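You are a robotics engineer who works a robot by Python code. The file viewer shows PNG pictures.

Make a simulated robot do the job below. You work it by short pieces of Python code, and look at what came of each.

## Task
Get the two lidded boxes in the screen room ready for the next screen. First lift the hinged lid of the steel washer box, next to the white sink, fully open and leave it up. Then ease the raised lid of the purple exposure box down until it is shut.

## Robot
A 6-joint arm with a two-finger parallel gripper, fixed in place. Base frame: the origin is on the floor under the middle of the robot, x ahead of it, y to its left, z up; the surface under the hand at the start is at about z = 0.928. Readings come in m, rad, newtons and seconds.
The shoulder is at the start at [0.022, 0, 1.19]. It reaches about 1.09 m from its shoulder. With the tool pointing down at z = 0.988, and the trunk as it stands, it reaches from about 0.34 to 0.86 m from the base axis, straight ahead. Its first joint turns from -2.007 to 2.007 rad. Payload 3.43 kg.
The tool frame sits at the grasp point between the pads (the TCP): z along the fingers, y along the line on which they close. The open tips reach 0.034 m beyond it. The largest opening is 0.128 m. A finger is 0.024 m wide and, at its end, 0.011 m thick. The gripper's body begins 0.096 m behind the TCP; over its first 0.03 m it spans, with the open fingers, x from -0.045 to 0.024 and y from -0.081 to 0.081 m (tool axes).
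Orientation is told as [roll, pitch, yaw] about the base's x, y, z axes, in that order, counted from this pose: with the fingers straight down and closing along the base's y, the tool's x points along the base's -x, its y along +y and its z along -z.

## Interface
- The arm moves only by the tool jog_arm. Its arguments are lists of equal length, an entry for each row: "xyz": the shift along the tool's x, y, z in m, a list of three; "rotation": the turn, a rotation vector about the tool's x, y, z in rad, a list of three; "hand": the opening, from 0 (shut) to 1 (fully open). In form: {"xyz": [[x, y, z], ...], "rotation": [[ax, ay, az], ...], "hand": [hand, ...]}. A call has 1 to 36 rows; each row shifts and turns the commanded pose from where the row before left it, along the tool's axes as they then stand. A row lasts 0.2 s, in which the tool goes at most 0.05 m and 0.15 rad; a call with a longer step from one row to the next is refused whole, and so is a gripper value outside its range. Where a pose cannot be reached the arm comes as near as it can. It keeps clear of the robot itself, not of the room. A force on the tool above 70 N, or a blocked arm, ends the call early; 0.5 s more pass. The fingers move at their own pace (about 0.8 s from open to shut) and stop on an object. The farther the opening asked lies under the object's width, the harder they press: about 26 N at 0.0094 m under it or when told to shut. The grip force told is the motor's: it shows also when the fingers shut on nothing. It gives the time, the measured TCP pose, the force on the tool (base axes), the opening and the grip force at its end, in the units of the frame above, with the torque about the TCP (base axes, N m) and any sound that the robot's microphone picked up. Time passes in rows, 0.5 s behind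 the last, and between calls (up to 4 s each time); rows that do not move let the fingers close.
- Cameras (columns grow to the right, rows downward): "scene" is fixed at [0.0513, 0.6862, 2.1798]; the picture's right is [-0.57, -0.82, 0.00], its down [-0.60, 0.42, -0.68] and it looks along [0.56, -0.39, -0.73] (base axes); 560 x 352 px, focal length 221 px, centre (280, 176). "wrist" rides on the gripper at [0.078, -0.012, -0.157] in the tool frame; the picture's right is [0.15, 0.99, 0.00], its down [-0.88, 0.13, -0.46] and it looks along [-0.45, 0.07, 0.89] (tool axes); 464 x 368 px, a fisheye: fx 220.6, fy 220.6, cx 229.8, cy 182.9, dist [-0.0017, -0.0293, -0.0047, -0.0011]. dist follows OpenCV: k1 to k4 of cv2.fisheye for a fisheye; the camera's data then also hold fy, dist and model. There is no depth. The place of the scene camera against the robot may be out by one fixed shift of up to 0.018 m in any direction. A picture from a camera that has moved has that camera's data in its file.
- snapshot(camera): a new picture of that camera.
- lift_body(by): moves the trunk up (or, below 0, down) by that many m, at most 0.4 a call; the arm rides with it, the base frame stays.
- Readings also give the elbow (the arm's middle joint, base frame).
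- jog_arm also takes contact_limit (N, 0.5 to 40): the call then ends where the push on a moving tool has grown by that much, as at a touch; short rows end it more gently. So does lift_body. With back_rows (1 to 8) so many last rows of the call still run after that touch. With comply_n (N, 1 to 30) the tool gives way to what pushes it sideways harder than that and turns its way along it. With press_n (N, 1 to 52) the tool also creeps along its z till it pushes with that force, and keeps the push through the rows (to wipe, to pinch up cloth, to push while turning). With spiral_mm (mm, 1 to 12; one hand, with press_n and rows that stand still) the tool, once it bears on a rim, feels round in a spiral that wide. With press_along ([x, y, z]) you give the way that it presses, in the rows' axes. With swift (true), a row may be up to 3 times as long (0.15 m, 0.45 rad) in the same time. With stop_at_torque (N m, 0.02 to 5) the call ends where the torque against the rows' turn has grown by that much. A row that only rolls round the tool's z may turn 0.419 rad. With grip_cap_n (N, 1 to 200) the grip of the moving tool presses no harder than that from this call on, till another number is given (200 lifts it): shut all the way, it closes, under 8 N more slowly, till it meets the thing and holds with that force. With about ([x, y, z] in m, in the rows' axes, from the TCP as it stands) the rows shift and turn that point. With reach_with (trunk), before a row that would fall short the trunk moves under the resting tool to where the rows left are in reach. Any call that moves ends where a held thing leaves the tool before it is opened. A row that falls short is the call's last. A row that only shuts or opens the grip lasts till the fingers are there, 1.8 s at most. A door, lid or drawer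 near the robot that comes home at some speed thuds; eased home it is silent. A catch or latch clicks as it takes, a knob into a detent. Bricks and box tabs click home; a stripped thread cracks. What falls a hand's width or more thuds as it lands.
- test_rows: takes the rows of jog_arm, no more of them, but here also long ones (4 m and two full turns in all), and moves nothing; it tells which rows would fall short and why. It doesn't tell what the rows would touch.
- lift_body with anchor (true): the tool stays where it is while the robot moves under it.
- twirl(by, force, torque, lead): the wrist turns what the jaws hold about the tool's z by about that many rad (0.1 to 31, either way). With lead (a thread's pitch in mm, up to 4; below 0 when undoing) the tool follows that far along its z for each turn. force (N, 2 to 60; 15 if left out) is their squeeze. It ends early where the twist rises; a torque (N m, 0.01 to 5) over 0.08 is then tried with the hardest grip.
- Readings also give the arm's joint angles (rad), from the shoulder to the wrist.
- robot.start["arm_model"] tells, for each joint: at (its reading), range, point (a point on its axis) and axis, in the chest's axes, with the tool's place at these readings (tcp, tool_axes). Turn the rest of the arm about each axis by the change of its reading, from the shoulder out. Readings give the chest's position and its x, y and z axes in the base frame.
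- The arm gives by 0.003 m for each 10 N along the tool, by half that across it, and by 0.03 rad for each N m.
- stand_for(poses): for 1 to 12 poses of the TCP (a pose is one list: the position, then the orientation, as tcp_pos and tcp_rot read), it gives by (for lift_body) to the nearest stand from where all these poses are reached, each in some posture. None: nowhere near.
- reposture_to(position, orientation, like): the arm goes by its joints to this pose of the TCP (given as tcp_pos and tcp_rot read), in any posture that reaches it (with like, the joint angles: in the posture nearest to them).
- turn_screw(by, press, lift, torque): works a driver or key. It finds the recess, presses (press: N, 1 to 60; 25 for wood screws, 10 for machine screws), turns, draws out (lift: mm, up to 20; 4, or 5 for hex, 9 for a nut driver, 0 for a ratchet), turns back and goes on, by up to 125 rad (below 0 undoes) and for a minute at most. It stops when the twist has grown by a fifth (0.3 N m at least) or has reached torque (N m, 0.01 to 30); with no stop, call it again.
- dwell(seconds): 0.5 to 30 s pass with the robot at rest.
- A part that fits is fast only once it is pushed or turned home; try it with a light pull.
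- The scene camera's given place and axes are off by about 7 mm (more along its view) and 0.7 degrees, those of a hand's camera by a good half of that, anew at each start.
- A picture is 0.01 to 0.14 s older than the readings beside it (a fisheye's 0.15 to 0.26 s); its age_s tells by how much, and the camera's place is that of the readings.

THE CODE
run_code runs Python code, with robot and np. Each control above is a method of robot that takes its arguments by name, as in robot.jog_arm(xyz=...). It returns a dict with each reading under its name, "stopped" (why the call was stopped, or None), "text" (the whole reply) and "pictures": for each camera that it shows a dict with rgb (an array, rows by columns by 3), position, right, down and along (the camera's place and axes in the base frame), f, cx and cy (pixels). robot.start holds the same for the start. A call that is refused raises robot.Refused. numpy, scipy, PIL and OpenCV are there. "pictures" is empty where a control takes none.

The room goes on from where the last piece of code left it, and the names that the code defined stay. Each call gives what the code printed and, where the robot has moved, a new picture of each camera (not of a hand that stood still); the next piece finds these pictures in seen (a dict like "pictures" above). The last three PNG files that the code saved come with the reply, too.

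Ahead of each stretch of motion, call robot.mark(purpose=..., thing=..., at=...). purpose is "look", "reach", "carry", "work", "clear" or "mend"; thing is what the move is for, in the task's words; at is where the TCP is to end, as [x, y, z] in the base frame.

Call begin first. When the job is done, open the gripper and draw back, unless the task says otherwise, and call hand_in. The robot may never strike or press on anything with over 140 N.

Request:
begin()

```text
The code runs in /workdir/runs/start0.
t: 0.0
tcp_pos: [0.6467, -0.1173, 1.3324]
tcp_rot: [0.0, 0.0, -0.001]
force: [-0.1, -0.1, -0.1]
moment: [0.03, -0.02, 0.0]
gripper_width: 0.1281
grasp_force: 0.1
joint angles: [0.185, 0.438, 0.0, 1.157, 0.0, 1.546, -0.185]
elbow: [0.2324, -0.0413, 1.5531]
trunk travel left (down, up): [-0.705, 0.085]
chest position: [0.0225, 0.0005, 1.191]
chest axes: [[1.0, 0.0, 0.0], [0.0, 1.0, 0.0], [0.0, 0.0, 1.0]]
at 0 s; pictures: scene, wrist
```

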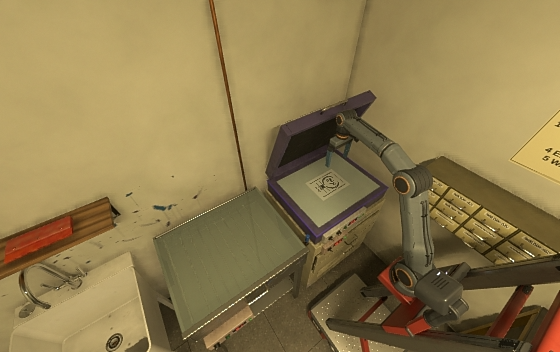

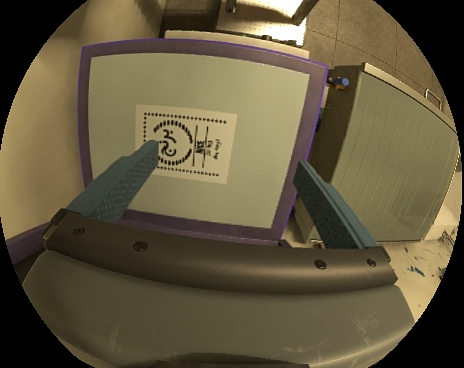

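```python
from PIL import Image
import cv2
s=robot.start
for k,v in s.items():
    if k!='pictures': print(k,v)
for c,p in s['pictures'].items():
    print(c,{k:v for k,v in p.items() if k!='rgb'})
def crop(p,box,sc,name):
    im=Image.fromarray(p['rgb']).crop(box)
    im=im.resize((im.width*sc,im.height*sc),Image.BICUBIC); im.save(name)
S0=s['pictures']['scene'];W0=s['pictures']['wrist']
crop(S0,(140,170,330,352),6,'a.png')
crop(S0,(250,75,430,275),6,'b.png')
crop(W0,(280,40,464,280),5,'c.png')
```

```text
stopped None
text t: 0.0
tcp_pos: [0.6467, -0.1173, 1.3324]
tcp_rot: [0.0, 0.0, -0.001]
force: [-0.1, -0.1, -0.1]
moment: [0.03, -0.02, 0.0]
gripper_width: 0.1281
grasp_force: 0.1
joint angles: [0.185, 0.438, 0.0, 1.157, 0.0, 1.546, -0.185]
elbow: [0.2324, -0.0413, 1.5531]
trunk travel left (down, up): [-0.705, 0.085]
chest position: [0.0225, 0.0005, 1.191]
chest axes: [[1.0, 0.0, 0.0], [0.0, 1.0, 0.0], [0.0, 0.0, 1.0]]
t 0.0
tcp_pos [0.6467, -0.1173, 1.3324]
tcp_rot [0.0, 0.0, -0.001]
force [-0.1, -0.1, -0.1]
moment [0.03, -0.02, 0.0]
gripper_width 0.1281
grasp_force 0.1
joint angles [0.185, 0.438, 0.0, 1.157, 0.0, 1.546, -0.185]
elbow [0.2324, -0.0413, 1.5531]
trunk travel left (down, up) [-0.705, 0.085]
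chest position [0.0225, 0.0005, 1.191]
chest axes [[1.0, 0.0, 0.0], [0.0, 1.0, 0.0], [0.0, 0.0, 1.0]]
arm_model {'at': [0.18553, 0.43738, 0.0, 1.15768, 0.0, 1.54654, -0.18535], 'range': [[-1.95477, 1.95477], [-0.31416, 2.70526], [0.0, 0.0], [0.03491, 2.56563], [-2.86234, 2.86234], [-2.00713, 2.00713], [-3.00197, 3.00197]], 'point': [[0.0, 0.0, -0.0999], [0.0, 0.0, 0.0001], [0.0524, -0.0098, 0.1142], [0.2114, -0.0397, 0.3632], [0.3444, -0.0646, 0.401], [0.625, -0.1173, 0.394], [0.625, -0.1173, 0.324]], 'axis': [[0.0, 0.0, -1.0], [0.1844, 0.9829, 0.0], [0.0, 0.0, 0.0], [0.1844, 0.9829, 0.0], [0.9826, -0.1843, -0.0243], [0.1844, 0.9829, -0.0001], [0.0, 0.0, -1.0]], 'slides': [False, False, False, False, False, False, False], 'tcp': [0.625, -0.1173, 0.143], 'tool_axes': [[-1.0, 0.0, 0.0], [0.0, 1.0, 0.0], [0.0, 0.0, -1.0]]}
scene {'position': array([0.0513, 0.6862, 2.1798]), 'right': array([-0.5685, -0.8227,  0.    ]), 'down': array([-0.6047,  0.4178, -0.6781]), 'along': array([ 0.5579, -0.3855, -0.735 ]), 'f': 221.1, 'cx': 280.0, 'cy': 176.0, 'age_s': 0.121}
wrist {'position': array([ 0.5705, -0.1293,  1.4899]), 'right': array([-1.464e-01,  9.892e-01, -2.000e-04]), 'down': array([0.8808, 0.1305, 0.4551]), 'along': array([ 0.4503,  0.0665, -0.8904]), 'f': 220.6, 'cx': 229.8, 'cy': 182.9, 'fy': 220.6, 'dist': array([-0.0017, -0.0293, -0.0047, -0.0011]), 'model': 'fisheye', 'age_s': 0.251}
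at 0 s; pictures: a.png, b.png, c.png
```

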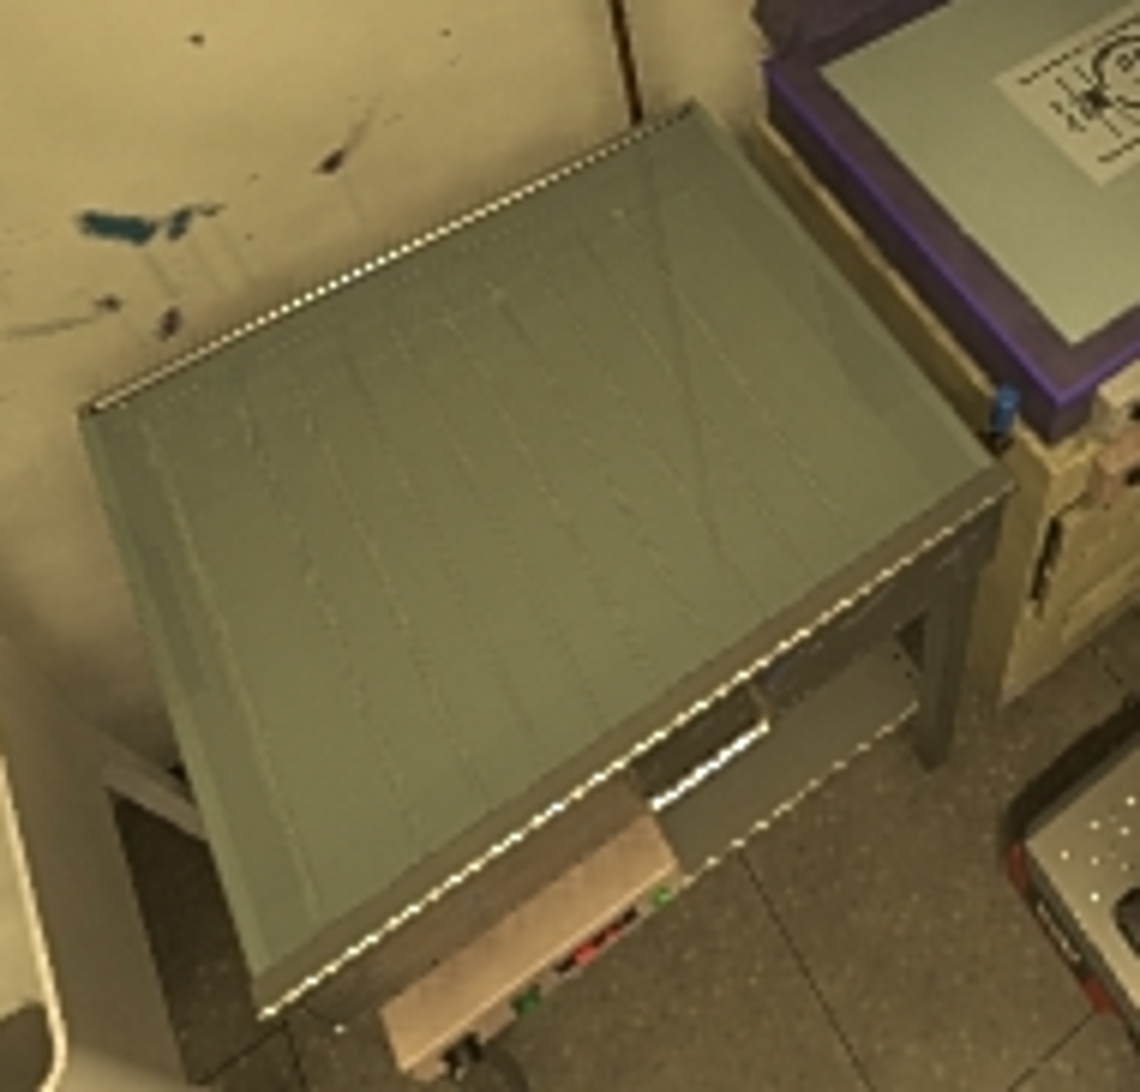

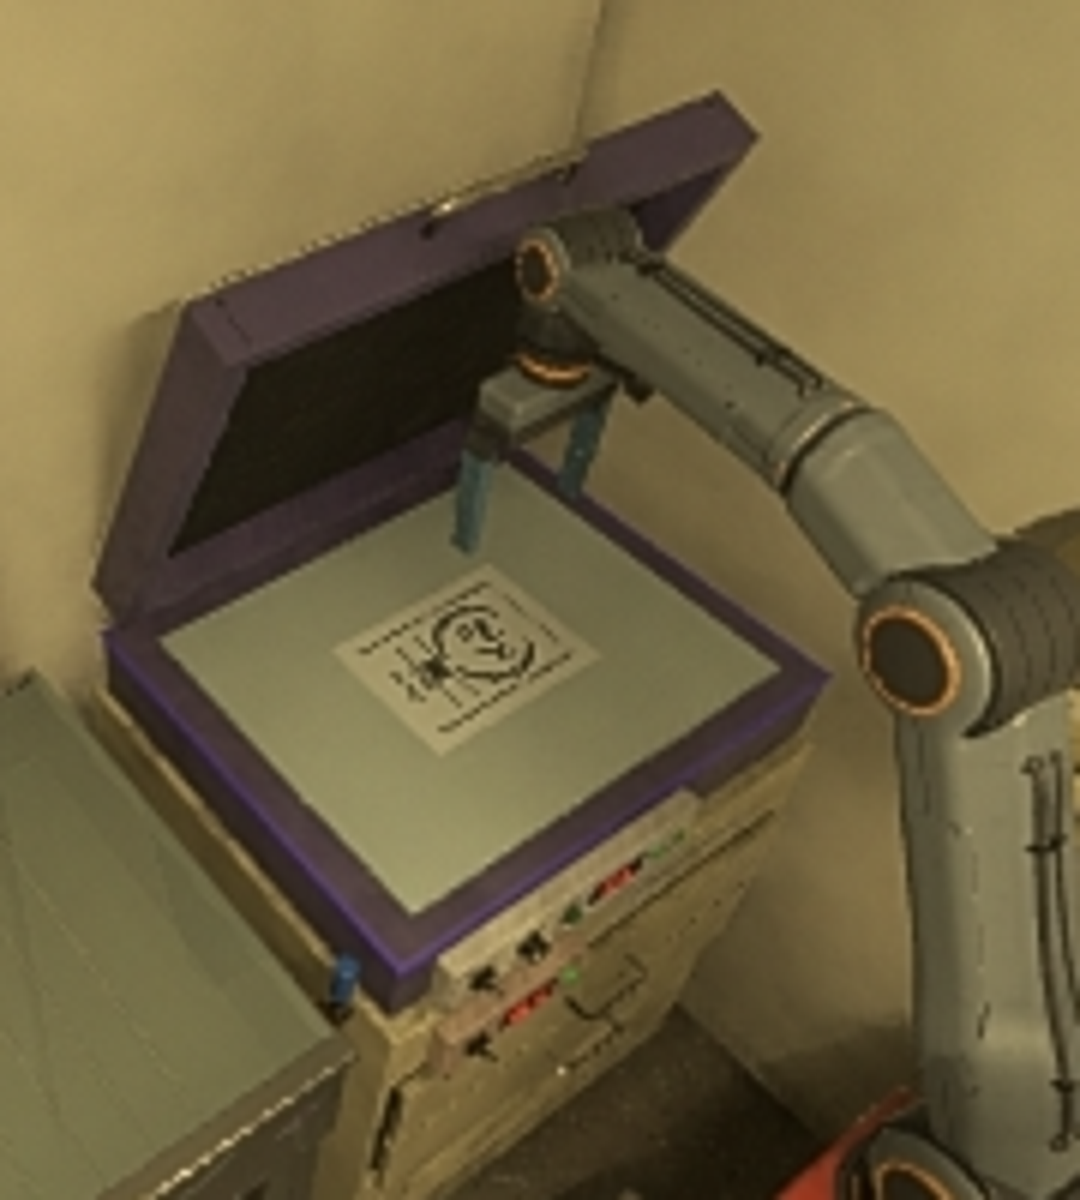

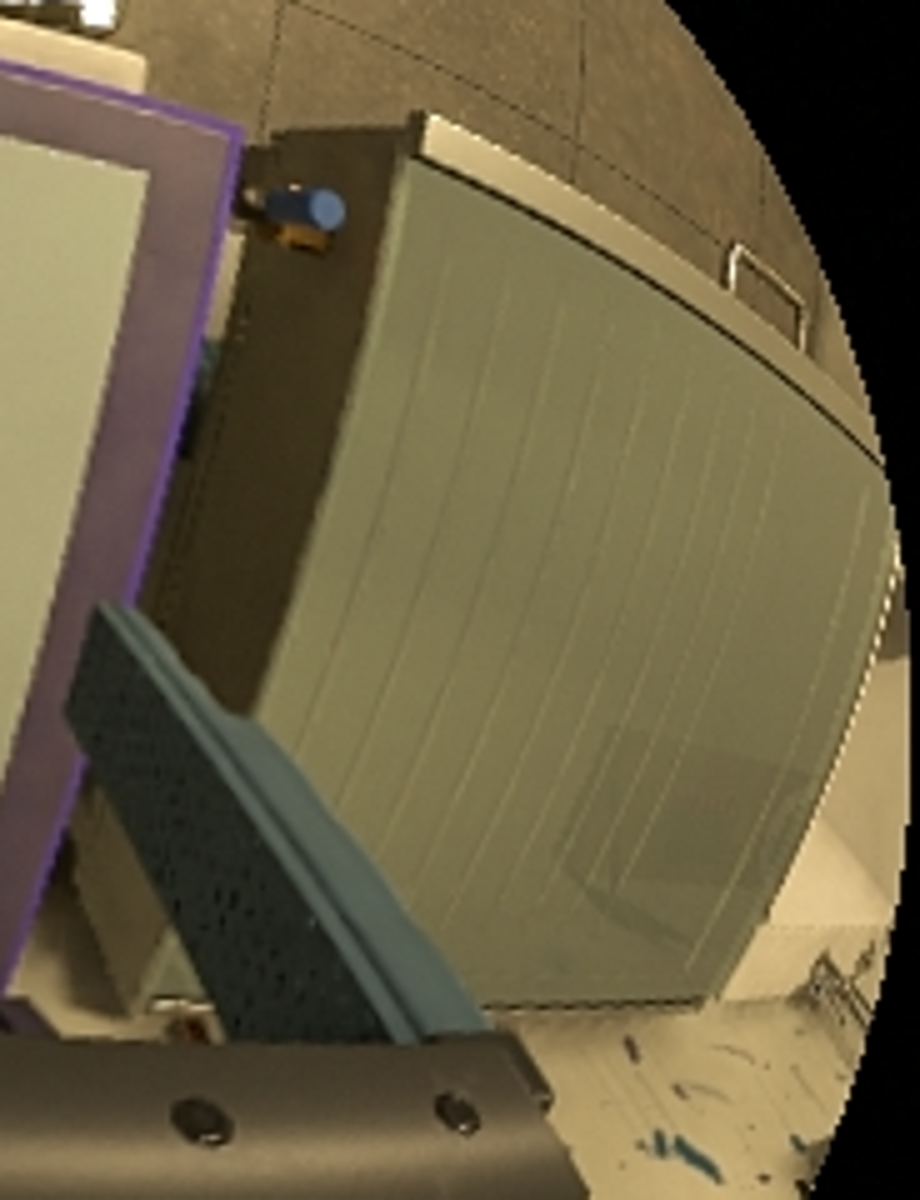

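```python
from scipy.spatial.transform import Rotation as Rot
np.set_printoptions(precision=4,suppress=True,linewidth=150)
def ray(p,u,v):
    x=(u-p['cx'])/p['f']; y=(v-p['cy'])/p.get('fy',p['f'])
    if p.get('model')=='fisheye':
        td=np.hypot(x,y); k=p['dist']; t=td
        for _ in range(30):
            f=t*(1+k[0]*t**2+k[1]*t**4+k[2]*t**6+k[3]*t**8)-td
            t-=f/(1+3*k[0]*t**2+5*k[1]*t**4+7*k[2]*t**6+9*k[3]*t**8)
        d=np.array([x/td*np.sin(t),y/td*np.sin(t),np.cos(t)])
    else: d=np.array([x,y,1.])
    d=d[0]*p['right']+d[1]*p['down']+d[2]*p['along']
    return np.array(p['position']),d/np.linalg.norm(d)
def proj(p,P):
    d=np.array(P)-p['position']; x,y,z=d@p['right'],d@p['down'],d@p['along']
    if p.get('model')=='fisheye':
        r=np.hypot(x,y); t=np.arctan2(r,z);k=p['dist']; td=t*(1+k[0]*t**2+k[1]*t**4+k[2]*t**6+k[3]*t**8)
        return np.array([p['cx']+p['f']*td*x/r,p['cy']+p['fy']*td*y/r])
    return np.array([p['cx']+p['f']*x/z,p['cy']+p['f']*y/z])
def tri(*rs):
    A=np.zeros((3,3));b=np.zeros(3)
    for o,d in rs:
        M=np.eye(3)-np.outer(d,d);A+=M;b+=M@o
    P=np.linalg.solve(A,b)
    return P,[round(float(np.linalg.norm(np.cross(P-o,d))),4) for o,d in rs]
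def onz(r,z):
    o,d=r; return o+d*(z-o[2])/d[2]
A=lambda X,Y:ray(S0,140+X/6,170+Y/6)
B=lambda X,Y:ray(S0,250+X/6,75+Y/6)
C=lambda X,Y:ray(W0,280+X/5,40+Y/5)
print('front right',tri(A(1015,483),C(428,115)))
print('glass front right',tri(A(995,462),C(405,160)))
print('handle R',tri(A(768,722),C(736,245)))
print('handle L',tri(A(655,805),C(803,303)))
print('handle R base',tri(A(750,685),C(728,288)))
print('handle L base',tri(A(632,770),C(802,348)))
print('back left',tri(A(82,412),C(712,1003)))
print('back right',tri(A(697,102),C(140,1005)))
print('purple front left',tri(B(402,972),C(243,130)))
print('purple glass front left',tri(B(413,913),C(148,173)))
print('purple front right',tri(B(830,678),ray(W0,82.5,46.5)))
print('purple glass front right',tri(B(782,667),ray(W0,91,57)))
print('purple glass back left',tri(B(160,637),ray(W0,273.5,231.5)))
for n,r in dict(pbl=B(105,632),pfl=B(402,972),pfr=B(830,678),gbl=B(160,637),gbr=B(510,460)).items(): print(n,onz(r,0.928))
crop(S0,(0,0,560,352),3,'a.png');crop(W0,(0,0,464,368),3,'b.png')
```

```text
front right (array([0.4199, 0.2303, 0.9283]), [0.0066, 0.0066])
glass front right (array([0.4513, 0.2275, 0.9153]), [0.0059, 0.0059])
handle R (array([0.3761, 0.5451, 0.9291]), [0.0072, 0.0072])
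handle L (array([0.3753, 0.6573, 0.9331]), [0.0075, 0.0075])
handle R base (array([0.4122, 0.542 , 0.9273]), [0.0082, 0.0082])
handle L base (array([0.4112, 0.661 , 0.9343]), [0.0096, 0.0096])
back left (array([1.0268, 0.961 , 0.9304]), [0.0135, 0.0135])
back right (array([1.0381, 0.228 , 0.9147]), [0.0138, 0.0138])
purple front left (array([0.4674, 0.1248, 0.9035]), [0.0072, 0.0072])
purple glass front left (array([0.5098, 0.0722, 0.9103]), [0.0063, 0.0063])
purple front right (array([ 0.4693, -0.6173,  0.8703]), [0.003, 0.003])
purple glass front right (array([ 0.5125, -0.5674,  0.8812]), [0.0, 0.0])
purple glass back left (array([0.9875, 0.0781, 0.9346]), [0.0163, 0.0163])
pbl [1.0185 0.1328 0.928 ]
pfl [0.4531 0.1324 0.928 ]
pfr [ 0.4512 -0.5561  0.928 ]
gbl [0.9722 0.0805 0.928 ]
gbr [ 0.9669 -0.5197  0.928 ]
at 0 s; pictures: a.png, b.png
```

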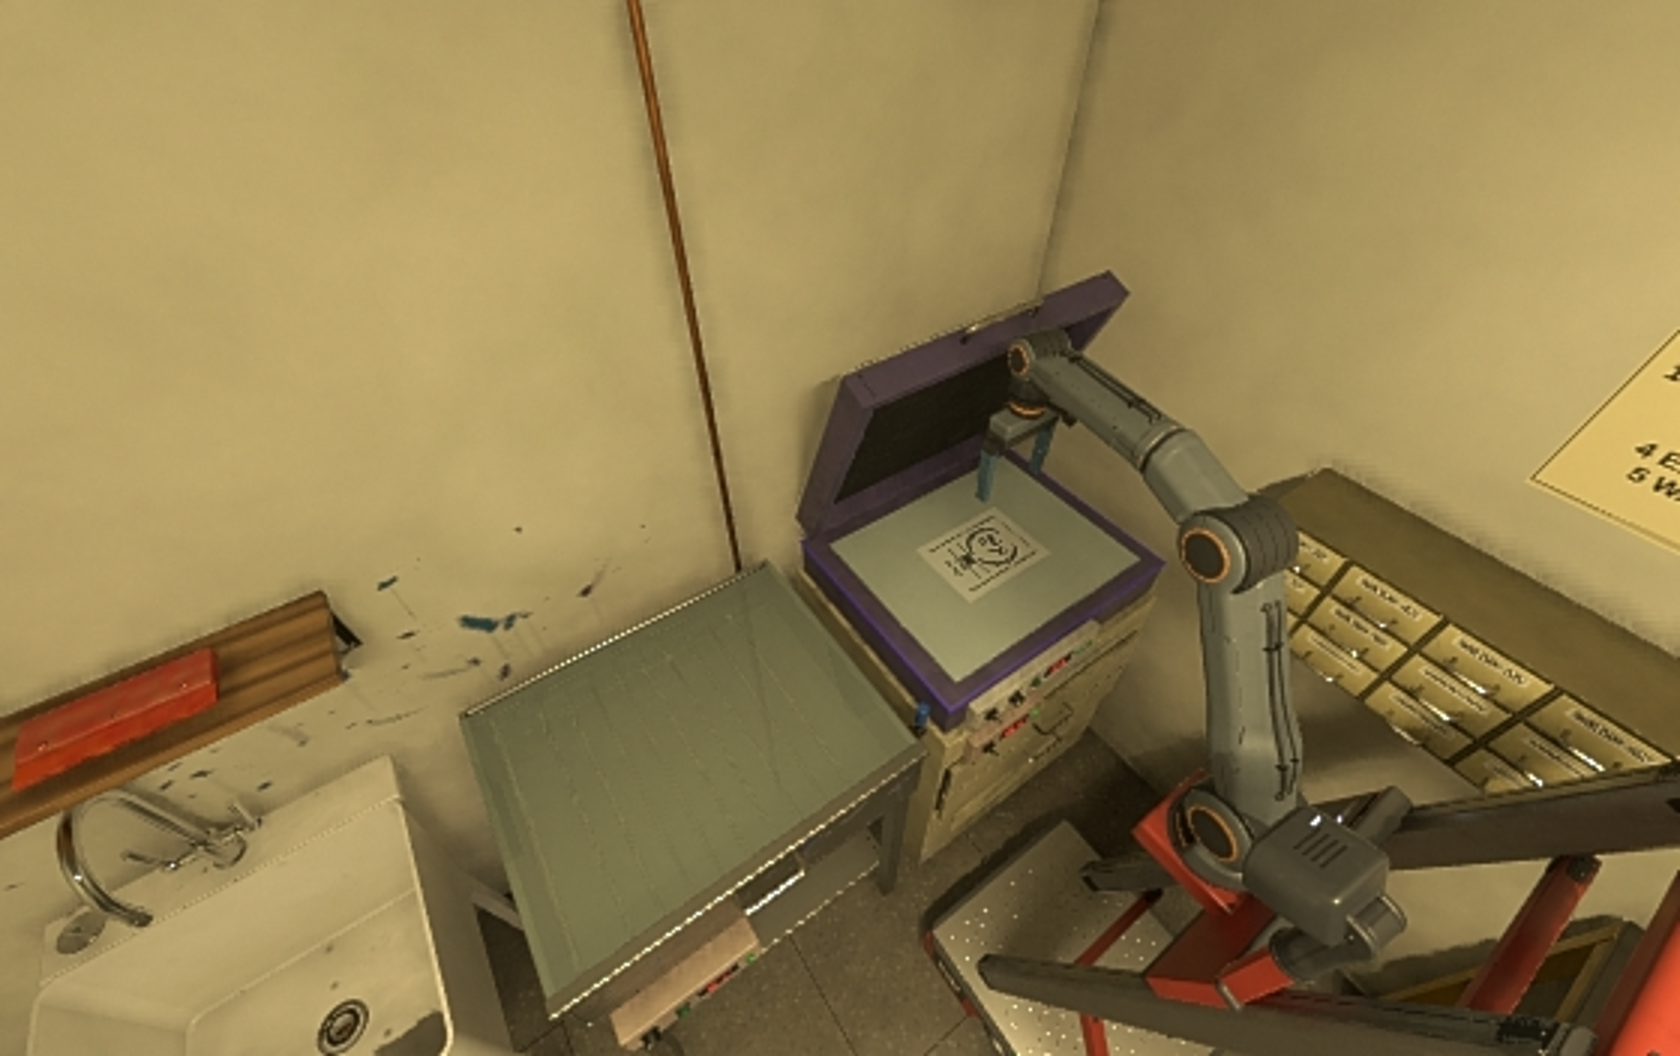

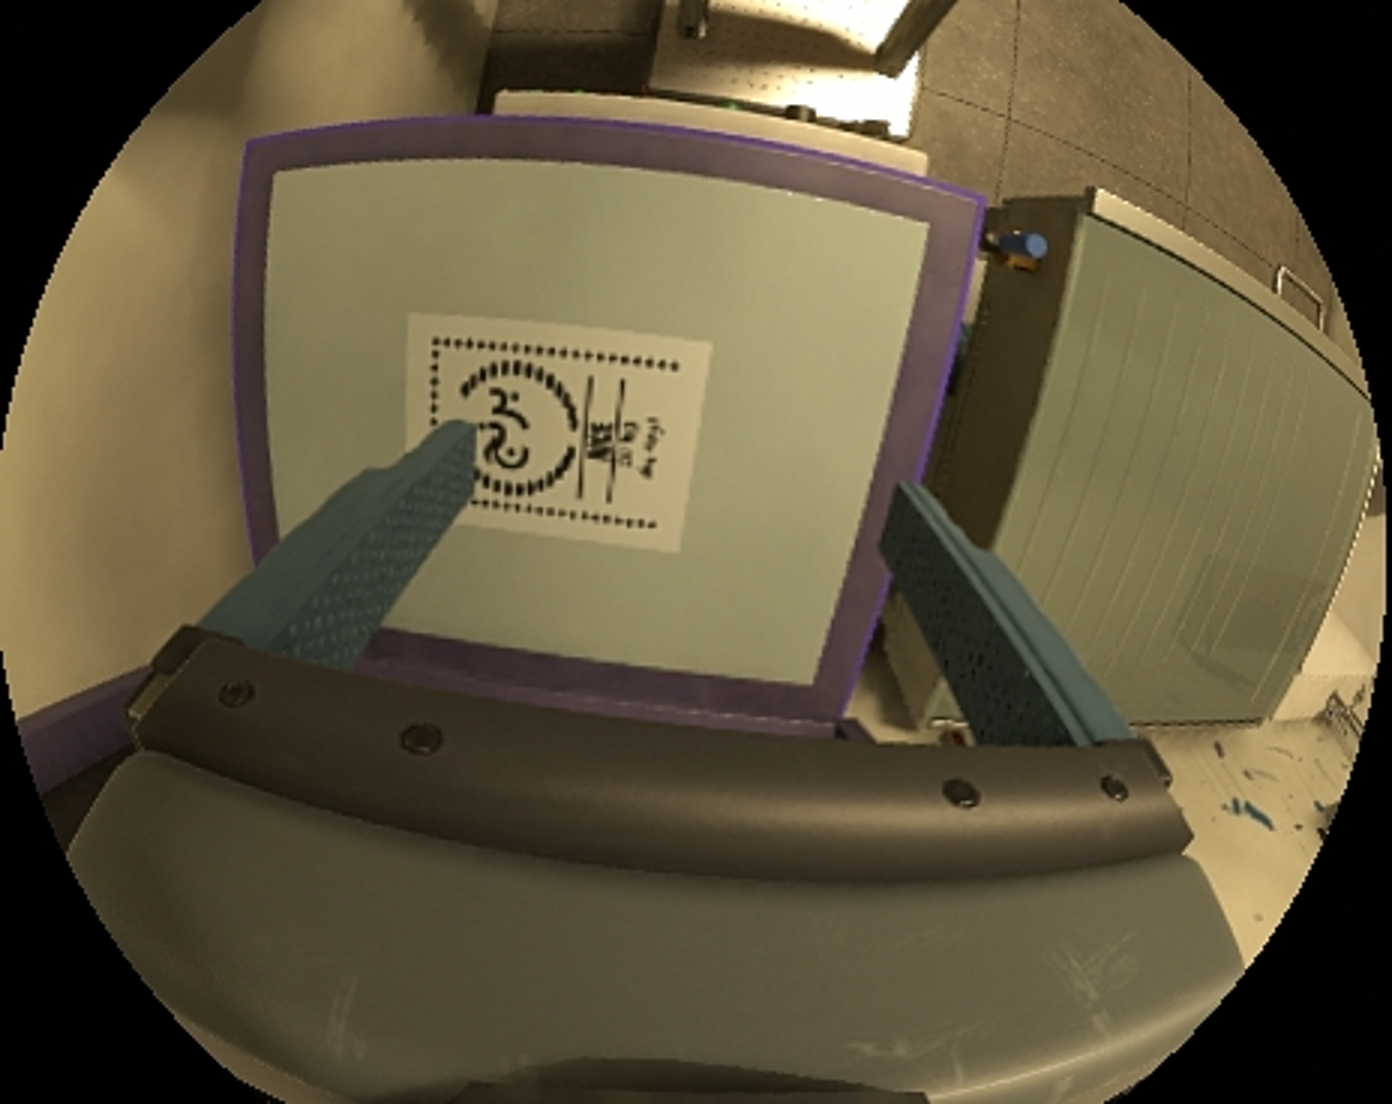

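```python
from scipy.optimize import least_squares
def adj(p,dt,dr):
    q=dict(p);R=Rot.from_rotvec(dr).as_matrix()
    q['position']=p['position']+dt
    for k in('right','down','along'): q[k]=R@p[k]
    return q
a=lambda X,Y:(140+X/6,170+Y/6); b=lambda X,Y:(250+X/6,75+Y/6); c=lambda X,Y:(280+X/5,40+Y/5); w3=lambda X,Y:(X/3,Y/3)
init=dict(pxf=.45,pxb=1.02,pyl=.13,pyr=-.56,gxf=.5,gxb=.97,gyl=.08,gyr=-.52,pz=.928,
 wxf=.42,wxb=1.03,wyr=.23,wyl=.96,wz=.93,wzb=.93,hx=.376,hz=.93,hw=.056,yaw=0,th=1.1,T=.08,ph=.04,phw=.09,phz=.04)
names=list(init)
def obs(m):
    g=type('g',(),m);hy=(g.wyr+g.wyl)/2;py=(g.pyl+g.pyr)/2
    L=g.pxb-g.pxf
    def lid(u,v,y): return [g.pxb-u*np.cos(g.th)+v*np.sin(g.th),y,g.pz+u*np.sin(g.th)+v*np.cos(g.th)]
    return [('S',[g.pxf,g.pyl,g.pz],b(402,972)),('W',[g.pxf,g.pyl,g.pz],c(243,130)),
    ('S',[g.pxf,g.pyr,g.pz],b(830,678)),('W',[g.pxf,g.pyr,g.pz],w3(246,140)),
    ('S',[g.pxb,g.pyl,g.pz],b(105,632)),
    ('S',[g.gxf,g.gyl,g.pz],b(413,913)),('W',[g.gxf,g.gyl,g.pz],c(148,173)),
    ('S',[g.gxf,g.gyr,g.pz],b(782,667)),('W',[g.gxf,g.gyr,g.pz],w3(274,172)),
    ('S',[g.gxb,g.gyl,g.pz],b(160,637)),('W',[g.gxb,g.gyl,g.pz],w3(815,686)),
    ('S',[g.gxb,g.gyr,g.pz],b(510,460)),
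    ('S',[g.wxf,g.wyr,g.wz],a(1015,483)),('W',[g.wxf,g.wyr,g.wz],c(428,115)),
    ('S',[g.wxf,g.wyl,g.wz],a(260,1018)),
    ('S',[g.wxb,g.wyl,g.wzb],a(80,410)),('W',[g.wxb,g.wyl,g.wzb],c(712,1006)),
    ('S',[g.wxb,g.wyr,g.wzb],a(697,100)),('W',[g.wxb,g.wyr,g.wzb],c(140,1008)),
    ('S',[g.hx,hy-g.hw,g.hz],a(768,722)),('W',[g.hx,hy-g.hw,g.hz],c(736,245)),
    ('S',[g.hx,hy+g.hw,g.hz],a(652,807)),('W',[g.hx,hy+g.hw,g.hz],c(803,303)),
    ('S',lid(0,g.T,g.pyl),b(92,585)),('S',lid(L,g.T,g.pyl),b(188,305)),('S',lid(L,0,g.pyl),b(232,370)),
    ('S',lid(L,g.T,g.pyr),b(718,90)),('S',lid(L,0,g.pyr),b(760,135)),
    ('S',lid(L,g.phz,py+g.phw),b(428,232)),('S',lid(L,g.phz,py-g.phw),b(562,178)),
    ('S',lid(L+g.ph,g.phz,py+g.phw),b(440,207)),('S',lid(L+g.ph,g.phz,py-g.phw),b(580,153)),
    ]
def res(x,pr=False):
    m=dict(zip(names,x[12:]));cs={'S':adj(S0,x[0:3],x[3:6]),'W':adj(W0,x[6:9],x[9:12])}
    Rz=Rot.from_euler('z',m['yaw'])
    r=[]
    for cam,P,uv in obs(m):
        e=(proj(cs[cam],Rz.apply(P))-uv)
        if pr: print(cam,np.array(P),e)
        r+=list(e/0.6)
    r+=list(x[0:3]/.012)+list(x[3:6]/.01)+list(x[6:9]/.003)+list(x[9:12]/.006)+[(m['pz']-.928)/.004]
    return np.array(r)
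sol=least_squares(res,np.r_[np.zeros(12),list(init.values())],loss='soft_l1')
res(sol.x,True)
print(sol.x[:12]);M=dict(zip(names,sol.x[12:].round(4)));print(M)
SC=adj(S0,sol.x[0:3],sol.x[3:6])
print('floor/wall',onz(ray(SC,*a(110,795)),0),onz(ray(SC,*a(178,770)),0),onz(ray(SC,*b(680,1005)),0),onz(ray(SC,*b(840,1120)),0))
print([m for m in dir(robot) if not m.startswith('_')])
```

```text
S [0.4664 0.1118 0.9269] [ 1.2442 -0.3754]
W [0.4664 0.1118 0.9269] [-0.0592 -1.4035]
S [ 0.4664 -0.5901  0.9269] [ 1.645  -0.5292]
W [ 0.4664 -0.5901  0.9269] [-0.4842 -0.2087]
S [1.0741 0.1118 0.9269] [-1.3993 -3.4523]
S [0.5098 0.0647 0.9269] [0.4925 0.4471]
W [0.5098 0.0647 0.9269] [0.3017 0.2262]
S [ 0.5098 -0.5406  0.9269] [0.5103 0.4709]
W [ 0.5098 -0.5406  0.9269] [0.2078 0.393 ]
S [0.9906 0.0647 0.9269] [ 0.5372 -0.1724]
W [0.9906 0.0647 0.9269] [-0.1674  0.0425]
S [ 0.9906 -0.5406  0.9269] [ 0.2267 -0.185 ]
S [0.4226 0.2194 0.942 ] [0.4133 0.1521]
W [0.4226 0.2194 0.942 ] [0.0053 0.0444]
S [0.4226 0.9609 0.942 ] [ 0.0291 -0.2169]
S [1.0401 0.9609 0.9185] [-0.873 -0.211]
W [1.0401 0.9609 0.9185] [-0.5083 -0.1027]
S [1.0401 0.2194 0.9185] [ 0.1795 -0.2885]
W [1.0401 0.2194 0.9185] [ 0.2712 -0.2651]
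S [0.3795 0.5328 0.9362] [0.1745 0.1664]
W [0.3795 0.5328 0.9362] [0.0395 0.0471]
S [0.3795 0.6474 0.9362] [0.1407 0.0546]
W [0.3795 0.6474 0.9362] [-0.0507  0.2768]
S [1.1345 0.1118 0.9555] [-3.5067 -2.8218]
S [0.8744 0.1118 1.5048] [0.0772 0.1565]
S [0.814  0.1118 1.4762] [-0.7443 -0.5501]
S [ 0.8744 -0.5901  1.5048] [0.1177 0.9777]
S [ 0.814  -0.5901  1.4762] [-0.8147  1.3702]
S [ 0.8559 -0.1483  1.4961] [-0.8496  0.387 ]
S [ 0.8559 -0.33    1.4961] [-0.5691  0.2418]
S [ 0.8385 -0.1483  1.533 ] [0.1551 0.0993]
S [ 0.8385 -0.33    1.533 ] [-0.087  -0.0641]
[ 0.0097 -0.0055  0.0041 -0.004  -0.0003  0.0053 -0.0005  0.0003  0.0003 -0.0084  0.0128 -0.0008]
{'pxf': np.float64(0.4664), 'pxb': np.float64(1.0741), 'pyl': np.float64(0.1118), 'pyr': np.float64(-0.5901), 'gxf': np.float64(0.5098), 'gxb': np.float64(0.9906), 'gyl': np.float64(0.0647), 'gyr': np.float64(-0.5406), 'pz': np.float64(0.9269), 'wxf': np.float64(0.4226), 'wxb': np.float64(1.0401), 'wyr': np.float64(0.2194), 'wyl': np.float64(0.9609), 'wz': np.float64(0.942), 'wzb': np.float64(0.9185), 'hx': np.float64(0.3795), 'hz': np.float64(0.9362), 'hw': np.float64(0.0573), 'yaw': np.float64(0.0021), 'th': np.float64(1.1285), 'T': np.float64(0.0668), 'ph': np.float64(0.0408), 'phw': np.float64(0.0908), 'phz': np.float64(0.0464)}
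floor/wall [1.0782 1.2725 0.    ] [1.0557 1.1809 0.    ] [ 0.446  -0.6549  0.    ] [ 0.1586 -0.7164  0.    ]
['Refused', 'start']
at 0 s; pictures: none, as the robot has not moved
```

```python
WC=adj(W0,sol.x[6:9],sol.x[9:12])
print('wall splash',tri(ray(SC,*a(120,228)),ray(WC,*c(700,1160))),tri(ray(SC,*a(170,322)),ray(WC,*c(631,1049))))
print('pipe',tri(ray(SC,*a(636,115)),ray(WC,*c(188,1028))))
AM=s['arm_model'];act=[0,1,3,4,5,6]
def fk(q,chest):
    R=np.eye(3);t=np.zeros(3);pts=[]
    for i in range(7):
        ax=np.array(AM['axis'][i]);p=np.array(AM['point'][i]);pts.append(R@p+t+chest)
        if i==2: continue
        Ri=Rot.from_rotvec(ax/np.linalg.norm(ax)*(q[i]-AM['at'][i])).as_matrix()
        t=R@(p-Ri@p)+t;R=R@Ri
    return R@np.array(AM['tcp'])+t+chest,R@np.array(AM['tool_axes']).T,pts
lo=np.array(AM['range'])[act,0];hi=np.array(AM['range'])[act,1]
def ik(P,R,q0,chest):
    def f(x):
        q=np.zeros(7);q[act]=x;p,r,_=fk(q,chest)
        return np.r_[p-P,0.3*Rot.from_matrix(r@R.T).as_rotvec()]
    so=least_squares(f,np.clip(np.array(q0)[act],lo+1e-4,hi-1e-4),bounds=(lo,hi))
    q=np.zeros(7);q[act]=so.x;return q,np.linalg.norm(so.fun)
R0=np.diag([-1.,1,-1])
def Rof(r): return Rot.from_euler('xyz',r['tcp_rot']).as_matrix()@R0
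def rpy(R): return Rot.from_matrix(R@R0.T).as_euler('xyz')
def ori(pitch,yaw,sg):
    # tool y perpendicular to base y; pitch down (deg) about base y; yaw (deg) in the pad plane; sg=+1: tool y up
    p,w=np.radians([pitch,yaw])
    z=np.array([np.cos(w),np.sin(w),0]);y=np.array([0,0,sg*1.]);x=np.cross(y,z)
    return Rot.from_euler('y',p).as_matrix()@np.c_[x,y,z]
HW=np.array([1.035,0,0.92]);H0=np.array([0.3795,0.58,0.936])
def arc(H,P,deg): return H+Rot.from_euler('y',np.radians(deg)).apply(P-H)
for cz in(1.191,1.275):
  chest=np.array([0.0225,0.0005,cz])
  for sg in(1,-1):
    print('cz',cz,'sg',sg)
    q=np.array(s['joint angles']);P0=np.array(s['tcp_pos']);Ra=Rof(s);Rb=ori(30,22,sg);Pb=H0-Rb[:,2]*0.1
    rv=Rot.from_matrix(Rb@Ra.T).as_rotvec()
    for u in np.linspace(0,1,11):
        q,e=ik(P0+(Pb-P0)*u,Rot.from_rotvec(rv*u).as_matrix()@Ra,q,chest)
        if round(u*10)%2==0:print(' u',round(u,1),q[act],round(e,4))
    for th in range(0,86,5):
        R=ori(30-35*th/75,22,sg);P=arc(HW,H0,th)-R[:,2]*0.015
        q,e=ik(P,R,q,chest)
        if th%10==0 or th>60:print(th,P,q[act],round(e,4))
```

```text
wall splash (array([1.0913, 0.8419, 1.0854]), [0.003, 0.003]) (array([1.0945, 0.8546, 0.911 ]), [0.0015, 0.0015])
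pipe (array([1.0835, 0.2892, 0.8882]), [0.0002, 0.0002])
cz 1.191 sg 1
 u 0.0 [ 0.1865  0.4351  1.165  -0.      1.5416 -0.1854] 0.0
 u 0.2 [0.0654 0.1713 1.7151 0.222  1.1479 0.0969] 0.0
 u 0.4 [-0.1465  0.003   2.1428  0.4768  0.694   0.3142] 0.0
 u 0.6 [-0.5229  0.0009  2.4391  1.3658  0.1356 -0.0415] 0.0
 u 0.8 [-1.0223  0.2825  2.4736  0.6567 -0.5623  1.3295] 0.0
 u 1.0 [-1.4044  0.6849  2.1733  1.1209 -0.9452  1.4957] 0.0
0 [0.3675 0.5744 0.943 ] [-1.2802  0.8207  2.015   1.0036 -0.9028  1.4931] 0.0
10 [0.3797 0.5744 1.0555] [-1.2737  0.613   2.059   1.0927 -0.8932  1.2933] 0.0
20 [0.4115 0.5744 1.1641] [-1.2278  0.4474  2.0312  1.1535 -0.8572  1.0735] 0.0
30 [0.462  0.5744 1.2654] [-1.1481  0.3459  1.9352  1.1857 -0.7914  0.8643] 0.0
40 [0.5295 0.5744 1.3563] [-1.0442  0.3197  1.7757  1.1988 -0.6967  0.6844] 0.0
50 [0.6121 0.5744 1.434 ] [-0.9291  0.3714  1.5519  1.2117 -0.5807  0.5309] 0.0
60 [0.7072 0.5744 1.4962] [-0.815   0.504   1.2466  1.2678 -0.4527  0.3627] 0.0
65 [0.7586 0.5744 1.5208] [-0.7613  0.6078  1.0439  1.3561 -0.3868  0.2272] 0.0
70 [0.8119 0.5744 1.5408] [-0.711   0.7548  0.7682  1.5777 -0.3264 -0.0391] 0.0
75 [0.8669 0.5744 1.5561] [-0.6628  1.0579  0.1948  2.2519 -0.3533 -0.7696] 0.0067
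80 [0.9231 0.5744 1.5665] [-0.614   1.084   0.1948  2.1698 -0.2436 -0.6949] 0.0478
85 [0.9801 0.5744 1.5721] [-0.5723  1.1102  0.1947  1.993  -0.1597 -0.5261] 0.0908
cz 1.191 sg -1
 u 0.0 [ 0.1865  0.4351  1.165  -0.      1.5416 -0.1854] 0.0
 u 0.2 [-0.065   0.1103  1.7927 -0.103   1.0108 -0.2096] 0.0
 u 0.4 [-0.4135 -0.0254  2.1811 -0.4397  0.6093  0.0792] 0.0
 u 0.6 [-0.8231  0.0664  2.3761 -1.2886  0.5007  0.9382] 0.0
 u 0.8 [-1.1753  0.3549  2.3606 -1.8292  0.7284  1.4637] 0.0
 u 1.0 [-1.4045  0.6848  2.1737 -2.0211  0.9455  1.4962] 0.0
0 [0.3675 0.5744 0.943 ] [-1.2803  0.8206  2.0155 -2.1384  0.9031  1.4936] 0.0
10 [0.3797 0.5744 1.0555] [-1.2738  0.6129  2.0594 -2.0493  0.8936  1.2938] 0.0
20 [0.4115 0.5744 1.1641] [-1.2279  0.4474  2.0316 -1.9885  0.8575  1.074 ] 0.0
30 [0.462  0.5744 1.2654] [-1.1482  0.3458  1.9356 -1.9564  0.7918  0.8649] 0.0
40 [0.5295 0.5744 1.3563] [-1.0444  0.3197  1.7761 -1.9433  0.697   0.685 ] 0.0
50 [0.6121 0.5744 1.434 ] [-0.9292  0.3713  1.5524 -1.9307  0.581   0.5317] 0.0
60 [0.7072 0.5744 1.4962] [-0.8151  0.504   1.247  -1.8747  0.453   0.3638] 0.0
65 [0.7586 0.5744 1.5208] [-0.7615  0.6077  1.0443 -1.7867  0.3871  0.2284] 0.0
70 [0.8119 0.5744 1.5408] [-0.7111  0.7547  0.7686 -1.5653  0.3266 -0.0377] 0.0
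75 [0.8669 0.5744 1.5561] [-0.6631  1.0578  0.195  -0.8908  0.3534 -0.7686] 0.0067
80 [0.9231 0.5744 1.5665] [-0.6142  1.0839  0.195  -0.9736  0.2438 -0.6931] 0.0478
85 [0.9801 0.5744 1.5721] [-0.5726  1.1101  0.1951 -1.1524  0.1599 -0.5223] 0.0908
cz 1.275 sg 1
 u 0.0 [ 0.1865  0.4419  1.3542 -0.      1.3456 -0.1853] 0.0
 u 0.2 [0.0654 0.2327 1.8442 0.2471 0.9626 0.0461] 0.0
 u 0.4 [-0.1465  0.1238  2.238   0.6449  0.5102  0.1112] 0.0
 u 0.6 [-0.5228  0.2049  2.4909  2.608   0.2634 -1.3009] 0.0
 u 0.8 [-0.7314  0.4651  2.457   2.8623  0.618  -1.1985] 0.0907
 u 1.0 [-0.9029  0.7395  2.2466  2.8623  0.7624 -0.9076] 0.1992
0 [0.3675 0.5744 0.943 ] [-0.8709  0.8931  2.0354  2.8623  0.7163 -0.9184] 0.1851
10 [0.3797 0.5744 1.0555] [-0.8618  0.6451  2.1218  2.8623  0.6162 -0.9606] 0.1867
20 [0.4115 0.5744 1.1641] [-0.8399  0.4477  2.1175  2.8623  0.4883 -1.0097] 0.1795
30 [0.462  0.5744 1.2654] [-0.8041  0.3328  2.0321  2.8623  0.3759 -1.0708] 0.1656
40 [0.5295 0.5744 1.3563] [-0.7572  0.3077  1.8769  2.8623  0.2908 -1.138 ] 0.1473
50 [0.6121 0.5744 1.434 ] [-0.7042  0.3657  1.6565  2.8623  0.2255 -1.2033] 0.1264
60 [0.7072 0.5744 1.4962] [-0.6505  0.5024  1.3596  2.8623  0.1615 -1.2614] 0.1038
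65 [0.7586 0.5744 1.5208] [-0.6254  0.6049  1.1666  2.8623  0.1185 -1.287 ] 0.0917
70 [0.8119 0.5744 1.5408] [-0.6032  0.7452  0.9112  2.8623  0.0498 -1.3103] 0.0785
75 [0.8669 0.5744 1.5561] [-0.6643  0.9147  0.6656  1.2547 -0.2931  0.2736] 0.0
80 [0.9231 0.5744 1.5665] [-0.618   1.1684  0.1947  1.9021 -0.2307 -0.4176] 0.02
85 [0.9801 0.5744 1.5721] [-0.5747  1.1908  0.1947  1.6182 -0.1562 -0.1439] 0.0645
cz 1.275 sg -1
 u 0.0 [ 0.1865  0.4419  1.3542 -0.      1.3456 -0.1853] 0.0
 u 0.2 [-0.065   0.1755  1.922  -0.1197  0.8175 -0.1823] 0.0
 u 0.4 [-0.4135  0.0999  2.2768 -0.6426  0.4187  0.3108] 0.0
 u 0.6 [-0.823   0.2591  2.4226 -1.7387  0.4865  1.4468] 0.0
 u 0.8 [-1.1753  0.5733  2.3449 -2.0284  0.8     1.7385] 0.0
 u 1.0 [-1.4045  0.8886  2.1056 -2.1019  1.0095  1.6405] 0.0
0 [0.3675 0.5744 0.943 ] [-1.2803  1.012   1.9317 -2.2042  0.964   1.6041] 0.0
10 [0.3797 0.5744 1.0555] [-1.2738  0.7951  2.0212 -2.1425  0.9659  1.4493] 0.0
20 [0.4115 0.5744 1.1641] [-1.2279  0.6085  2.0381 -2.1079  0.9348  1.2647] 0.0
30 [0.462  0.5744 1.2654] [-1.1482  0.4768  1.982  -2.1021  0.8706  1.0804] 0.0
40 [0.5295 0.5744 1.3563] [-1.0443  0.4181  1.856  -2.12    0.7768  0.9229] 0.0
50 [0.6121 0.5744 1.434 ] [-0.9291  0.4393  1.6613 -2.152   0.6618  0.803 ] 0.0
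60 [0.7072 0.5744 1.4962] [-0.815   0.5419  1.3891 -2.1775  0.5332  0.7065] 0.0
65 [0.7586 0.5744 1.5208] [-0.7614  0.6268  1.2126 -2.1704  0.4629  0.6482] 0.0
70 [0.8119 0.5744 1.5408] [-0.7111  0.742   0.9906 -2.1171  0.3848  0.5487] 0.0
75 [0.8669 0.5744 1.5561] [-0.6644  0.9146  0.6662 -1.8887  0.2934  0.2754] 0.0
80 [0.9231 0.5744 1.5665] [-0.6182  1.1683  0.1951 -1.2416  0.2309 -0.4156] 0.02
85 [0.9801 0.5744 1.5721] [-0.5748  1.1908  0.1951 -1.527   0.1565 -0.1403] 0.0645
at 0 s; pictures: none, as the robot has not moved
```

```python
cmd=[np.array(s['tcp_pos']),Rof(s)]
def rows(poses,hands,start=None):
    P,R=start or cmd;xyz=[];rot=[]
    for p,r in poses:
        xyz.append((R.T@(p-P)).tolist());rot.append(Rot.from_matrix(R.T@r).as_rotvec().tolist());P,R=p,r
    if np.isscalar(hands): hands=[hands]*len(poses)
    return dict(xyz=xyz,rotation=rot,hand=[float(h) for h in hands])
def ease(n):
    u=np.arange(1,n+1)/n;return u*u*(3-2*u)
def line(Pb,Rb,n,start=None,via=None):
    Pa,Ra=start or cmd;rv=Rot.from_matrix(Rb@Ra.T).as_rotvec()
    if via is None: via=(Pa+Pb)/2
    return [((1-u)**2*Pa+2*u*(1-u)*np.array(via)+u*u*Pb,Rot.from_rotvec(rv*u).as_matrix()@Ra) for u in ease(n)]
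log=[]
def go(poses,hands,**kw):
    global cmd,last
    r=robot.jog_arm(**rows(poses,hands),**kw);last=r;log.append(r)
    print(r['text'])
    if r['stopped']: cmd=[np.array(r['tcp_pos']),Rof(r)];print('STOPPED',r['stopped'])
    else: cmd=list(poses[-1])
    print('err',np.array(r['tcp_pos'])-poses[-1][0],Rot.from_matrix(Rof(r)@poses[-1][1].T).as_rotvec())
    return r
Rg=ori(28,20,-1);Ppre=np.array([0.3795,0.585,0.936])-Rg[:,2]*0.095
ps=line(Ppre,Rg,28,via=[0.46,0.30,1.22])
rw=rows(ps,np.linspace(1,0.42,28))
print(Ppre,np.linalg.norm(rw['xyz'],axis=1).max(),np.linalg.norm(rw['rotation'],axis=1).max())
print(robot.test_rows(**rw)['text'])
q=np.array(s['joint angles']);chest=np.array(s['chest position'])
for i,(p,r) in enumerate(ps):
    q,e=ik(p,r,q,chest)
    if i%3==0:print(p,q[act],round(e,4),fk(q,chest)[2][5])
```

```text
[0.3007 0.5525 0.9779] 0.04487844843009215 0.10784455080027545
every row is in reach
[ 0.6453 -0.1142  1.3316] [ 0.1815  0.4262  1.1804 -0.0015  1.5306 -0.1862] 0.0 [ 0.6443 -0.1136  1.5826]
[ 0.6261 -0.0716  1.3195] [ 0.109   0.316   1.3703 -0.0242  1.3898 -0.1915] 0.0 [ 0.6104 -0.0639  1.5699]
[0.589  0.0091 1.2941] [-0.0511  0.1515  1.6589 -0.0888  1.1536 -0.1657] 0.0 [0.5435 0.0271 1.5403]
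[0.5402 0.112  1.2558] [-0.3037  0.0158  1.9409 -0.2507  0.8905 -0.0299] 0.0 [0.454  0.1357 1.4904]
[0.4854 0.2225 1.2062] [-0.6254 -0.0153  2.1551 -0.6138  0.6808  0.3267] 0.0 [0.3553 0.2408 1.42  ]
[0.4303 0.3282 1.1484] [-0.9392  0.0981  2.2655 -1.1537  0.6325  0.8611] 0.0 [0.2622 0.3282 1.3348]
[0.3799 0.4197 1.0881] [-1.1748  0.3073  2.2724 -1.5749  0.7335  1.248 ] 0.0 [0.1863 0.3924 1.2456]
[0.3387 0.4906 1.0333] [-1.3212  0.5191  2.2155 -1.8031  0.8616  1.405 ] 0.0 [0.1332 0.4346 1.1661]
[0.3109 0.5362 0.9933] [-1.3978  0.6695  2.1493 -1.9183  0.9496  1.4421] 0.0 [0.1025 0.4586 1.1098]
[0.3007 0.5525 0.9779] [-1.4218  0.7251  2.1199 -1.9561  0.9805  1.4443] 0.0 [0.0924 0.4667 1.0886]
at 0 s; pictures: scene, wrist
```

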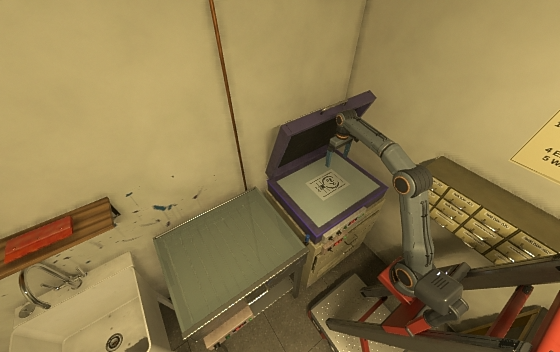

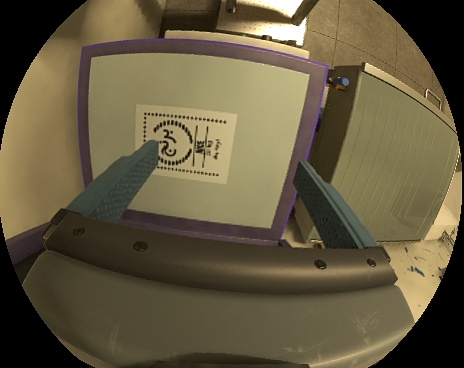

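```python
robot.mark(purpose='reach',thing='handle of the steel washer box lid',at=Ppre.tolist())
r=go(ps,np.linspace(1,0.42,28))
W1=robot.snapshot(camera='wrist')['pictures']['wrist'];S1=robot.snapshot(camera='scene')['pictures']['scene']
crop(W1,(0,0,464,368),3,'a.png');crop(S1,(220,262,340,352),10,'b.png');crop(S1,(250,75,430,275),6,'c.png')
```

```text
t: 6.5
tcp_pos: [0.3002, 0.5534, 0.9786]
tcp_rot: [-1.102, -0.162, 1.878]
force: [0.8, 0.3, -0.1]
moment: [0.0, -0.04, 0.01]
gripper_width: 0.0531
grasp_force: 0.2
joint angles: [-1.421, 0.721, 0.0, 2.117, -1.948, 0.974, 1.436]
elbow: [0.0688, 0.3048, 1.4784]
joints allow a turn about the tool's z of: [1.571, -4.363]
trunk travel left (down, up): [-0.705, 0.085]
chest position: [0.0225, 0.0007, 1.191]
chest axes: [[1.0, 0.0, 0.0], [0.0, 1.0, -0.0001], [0.0, 0.0001, 1.0]]
err [-0.0005  0.0009  0.0007] [-0.0009  0.0053 -0.0029]
at 6 s; pictures: scene, wrist, a.png, b.png, c.png
```

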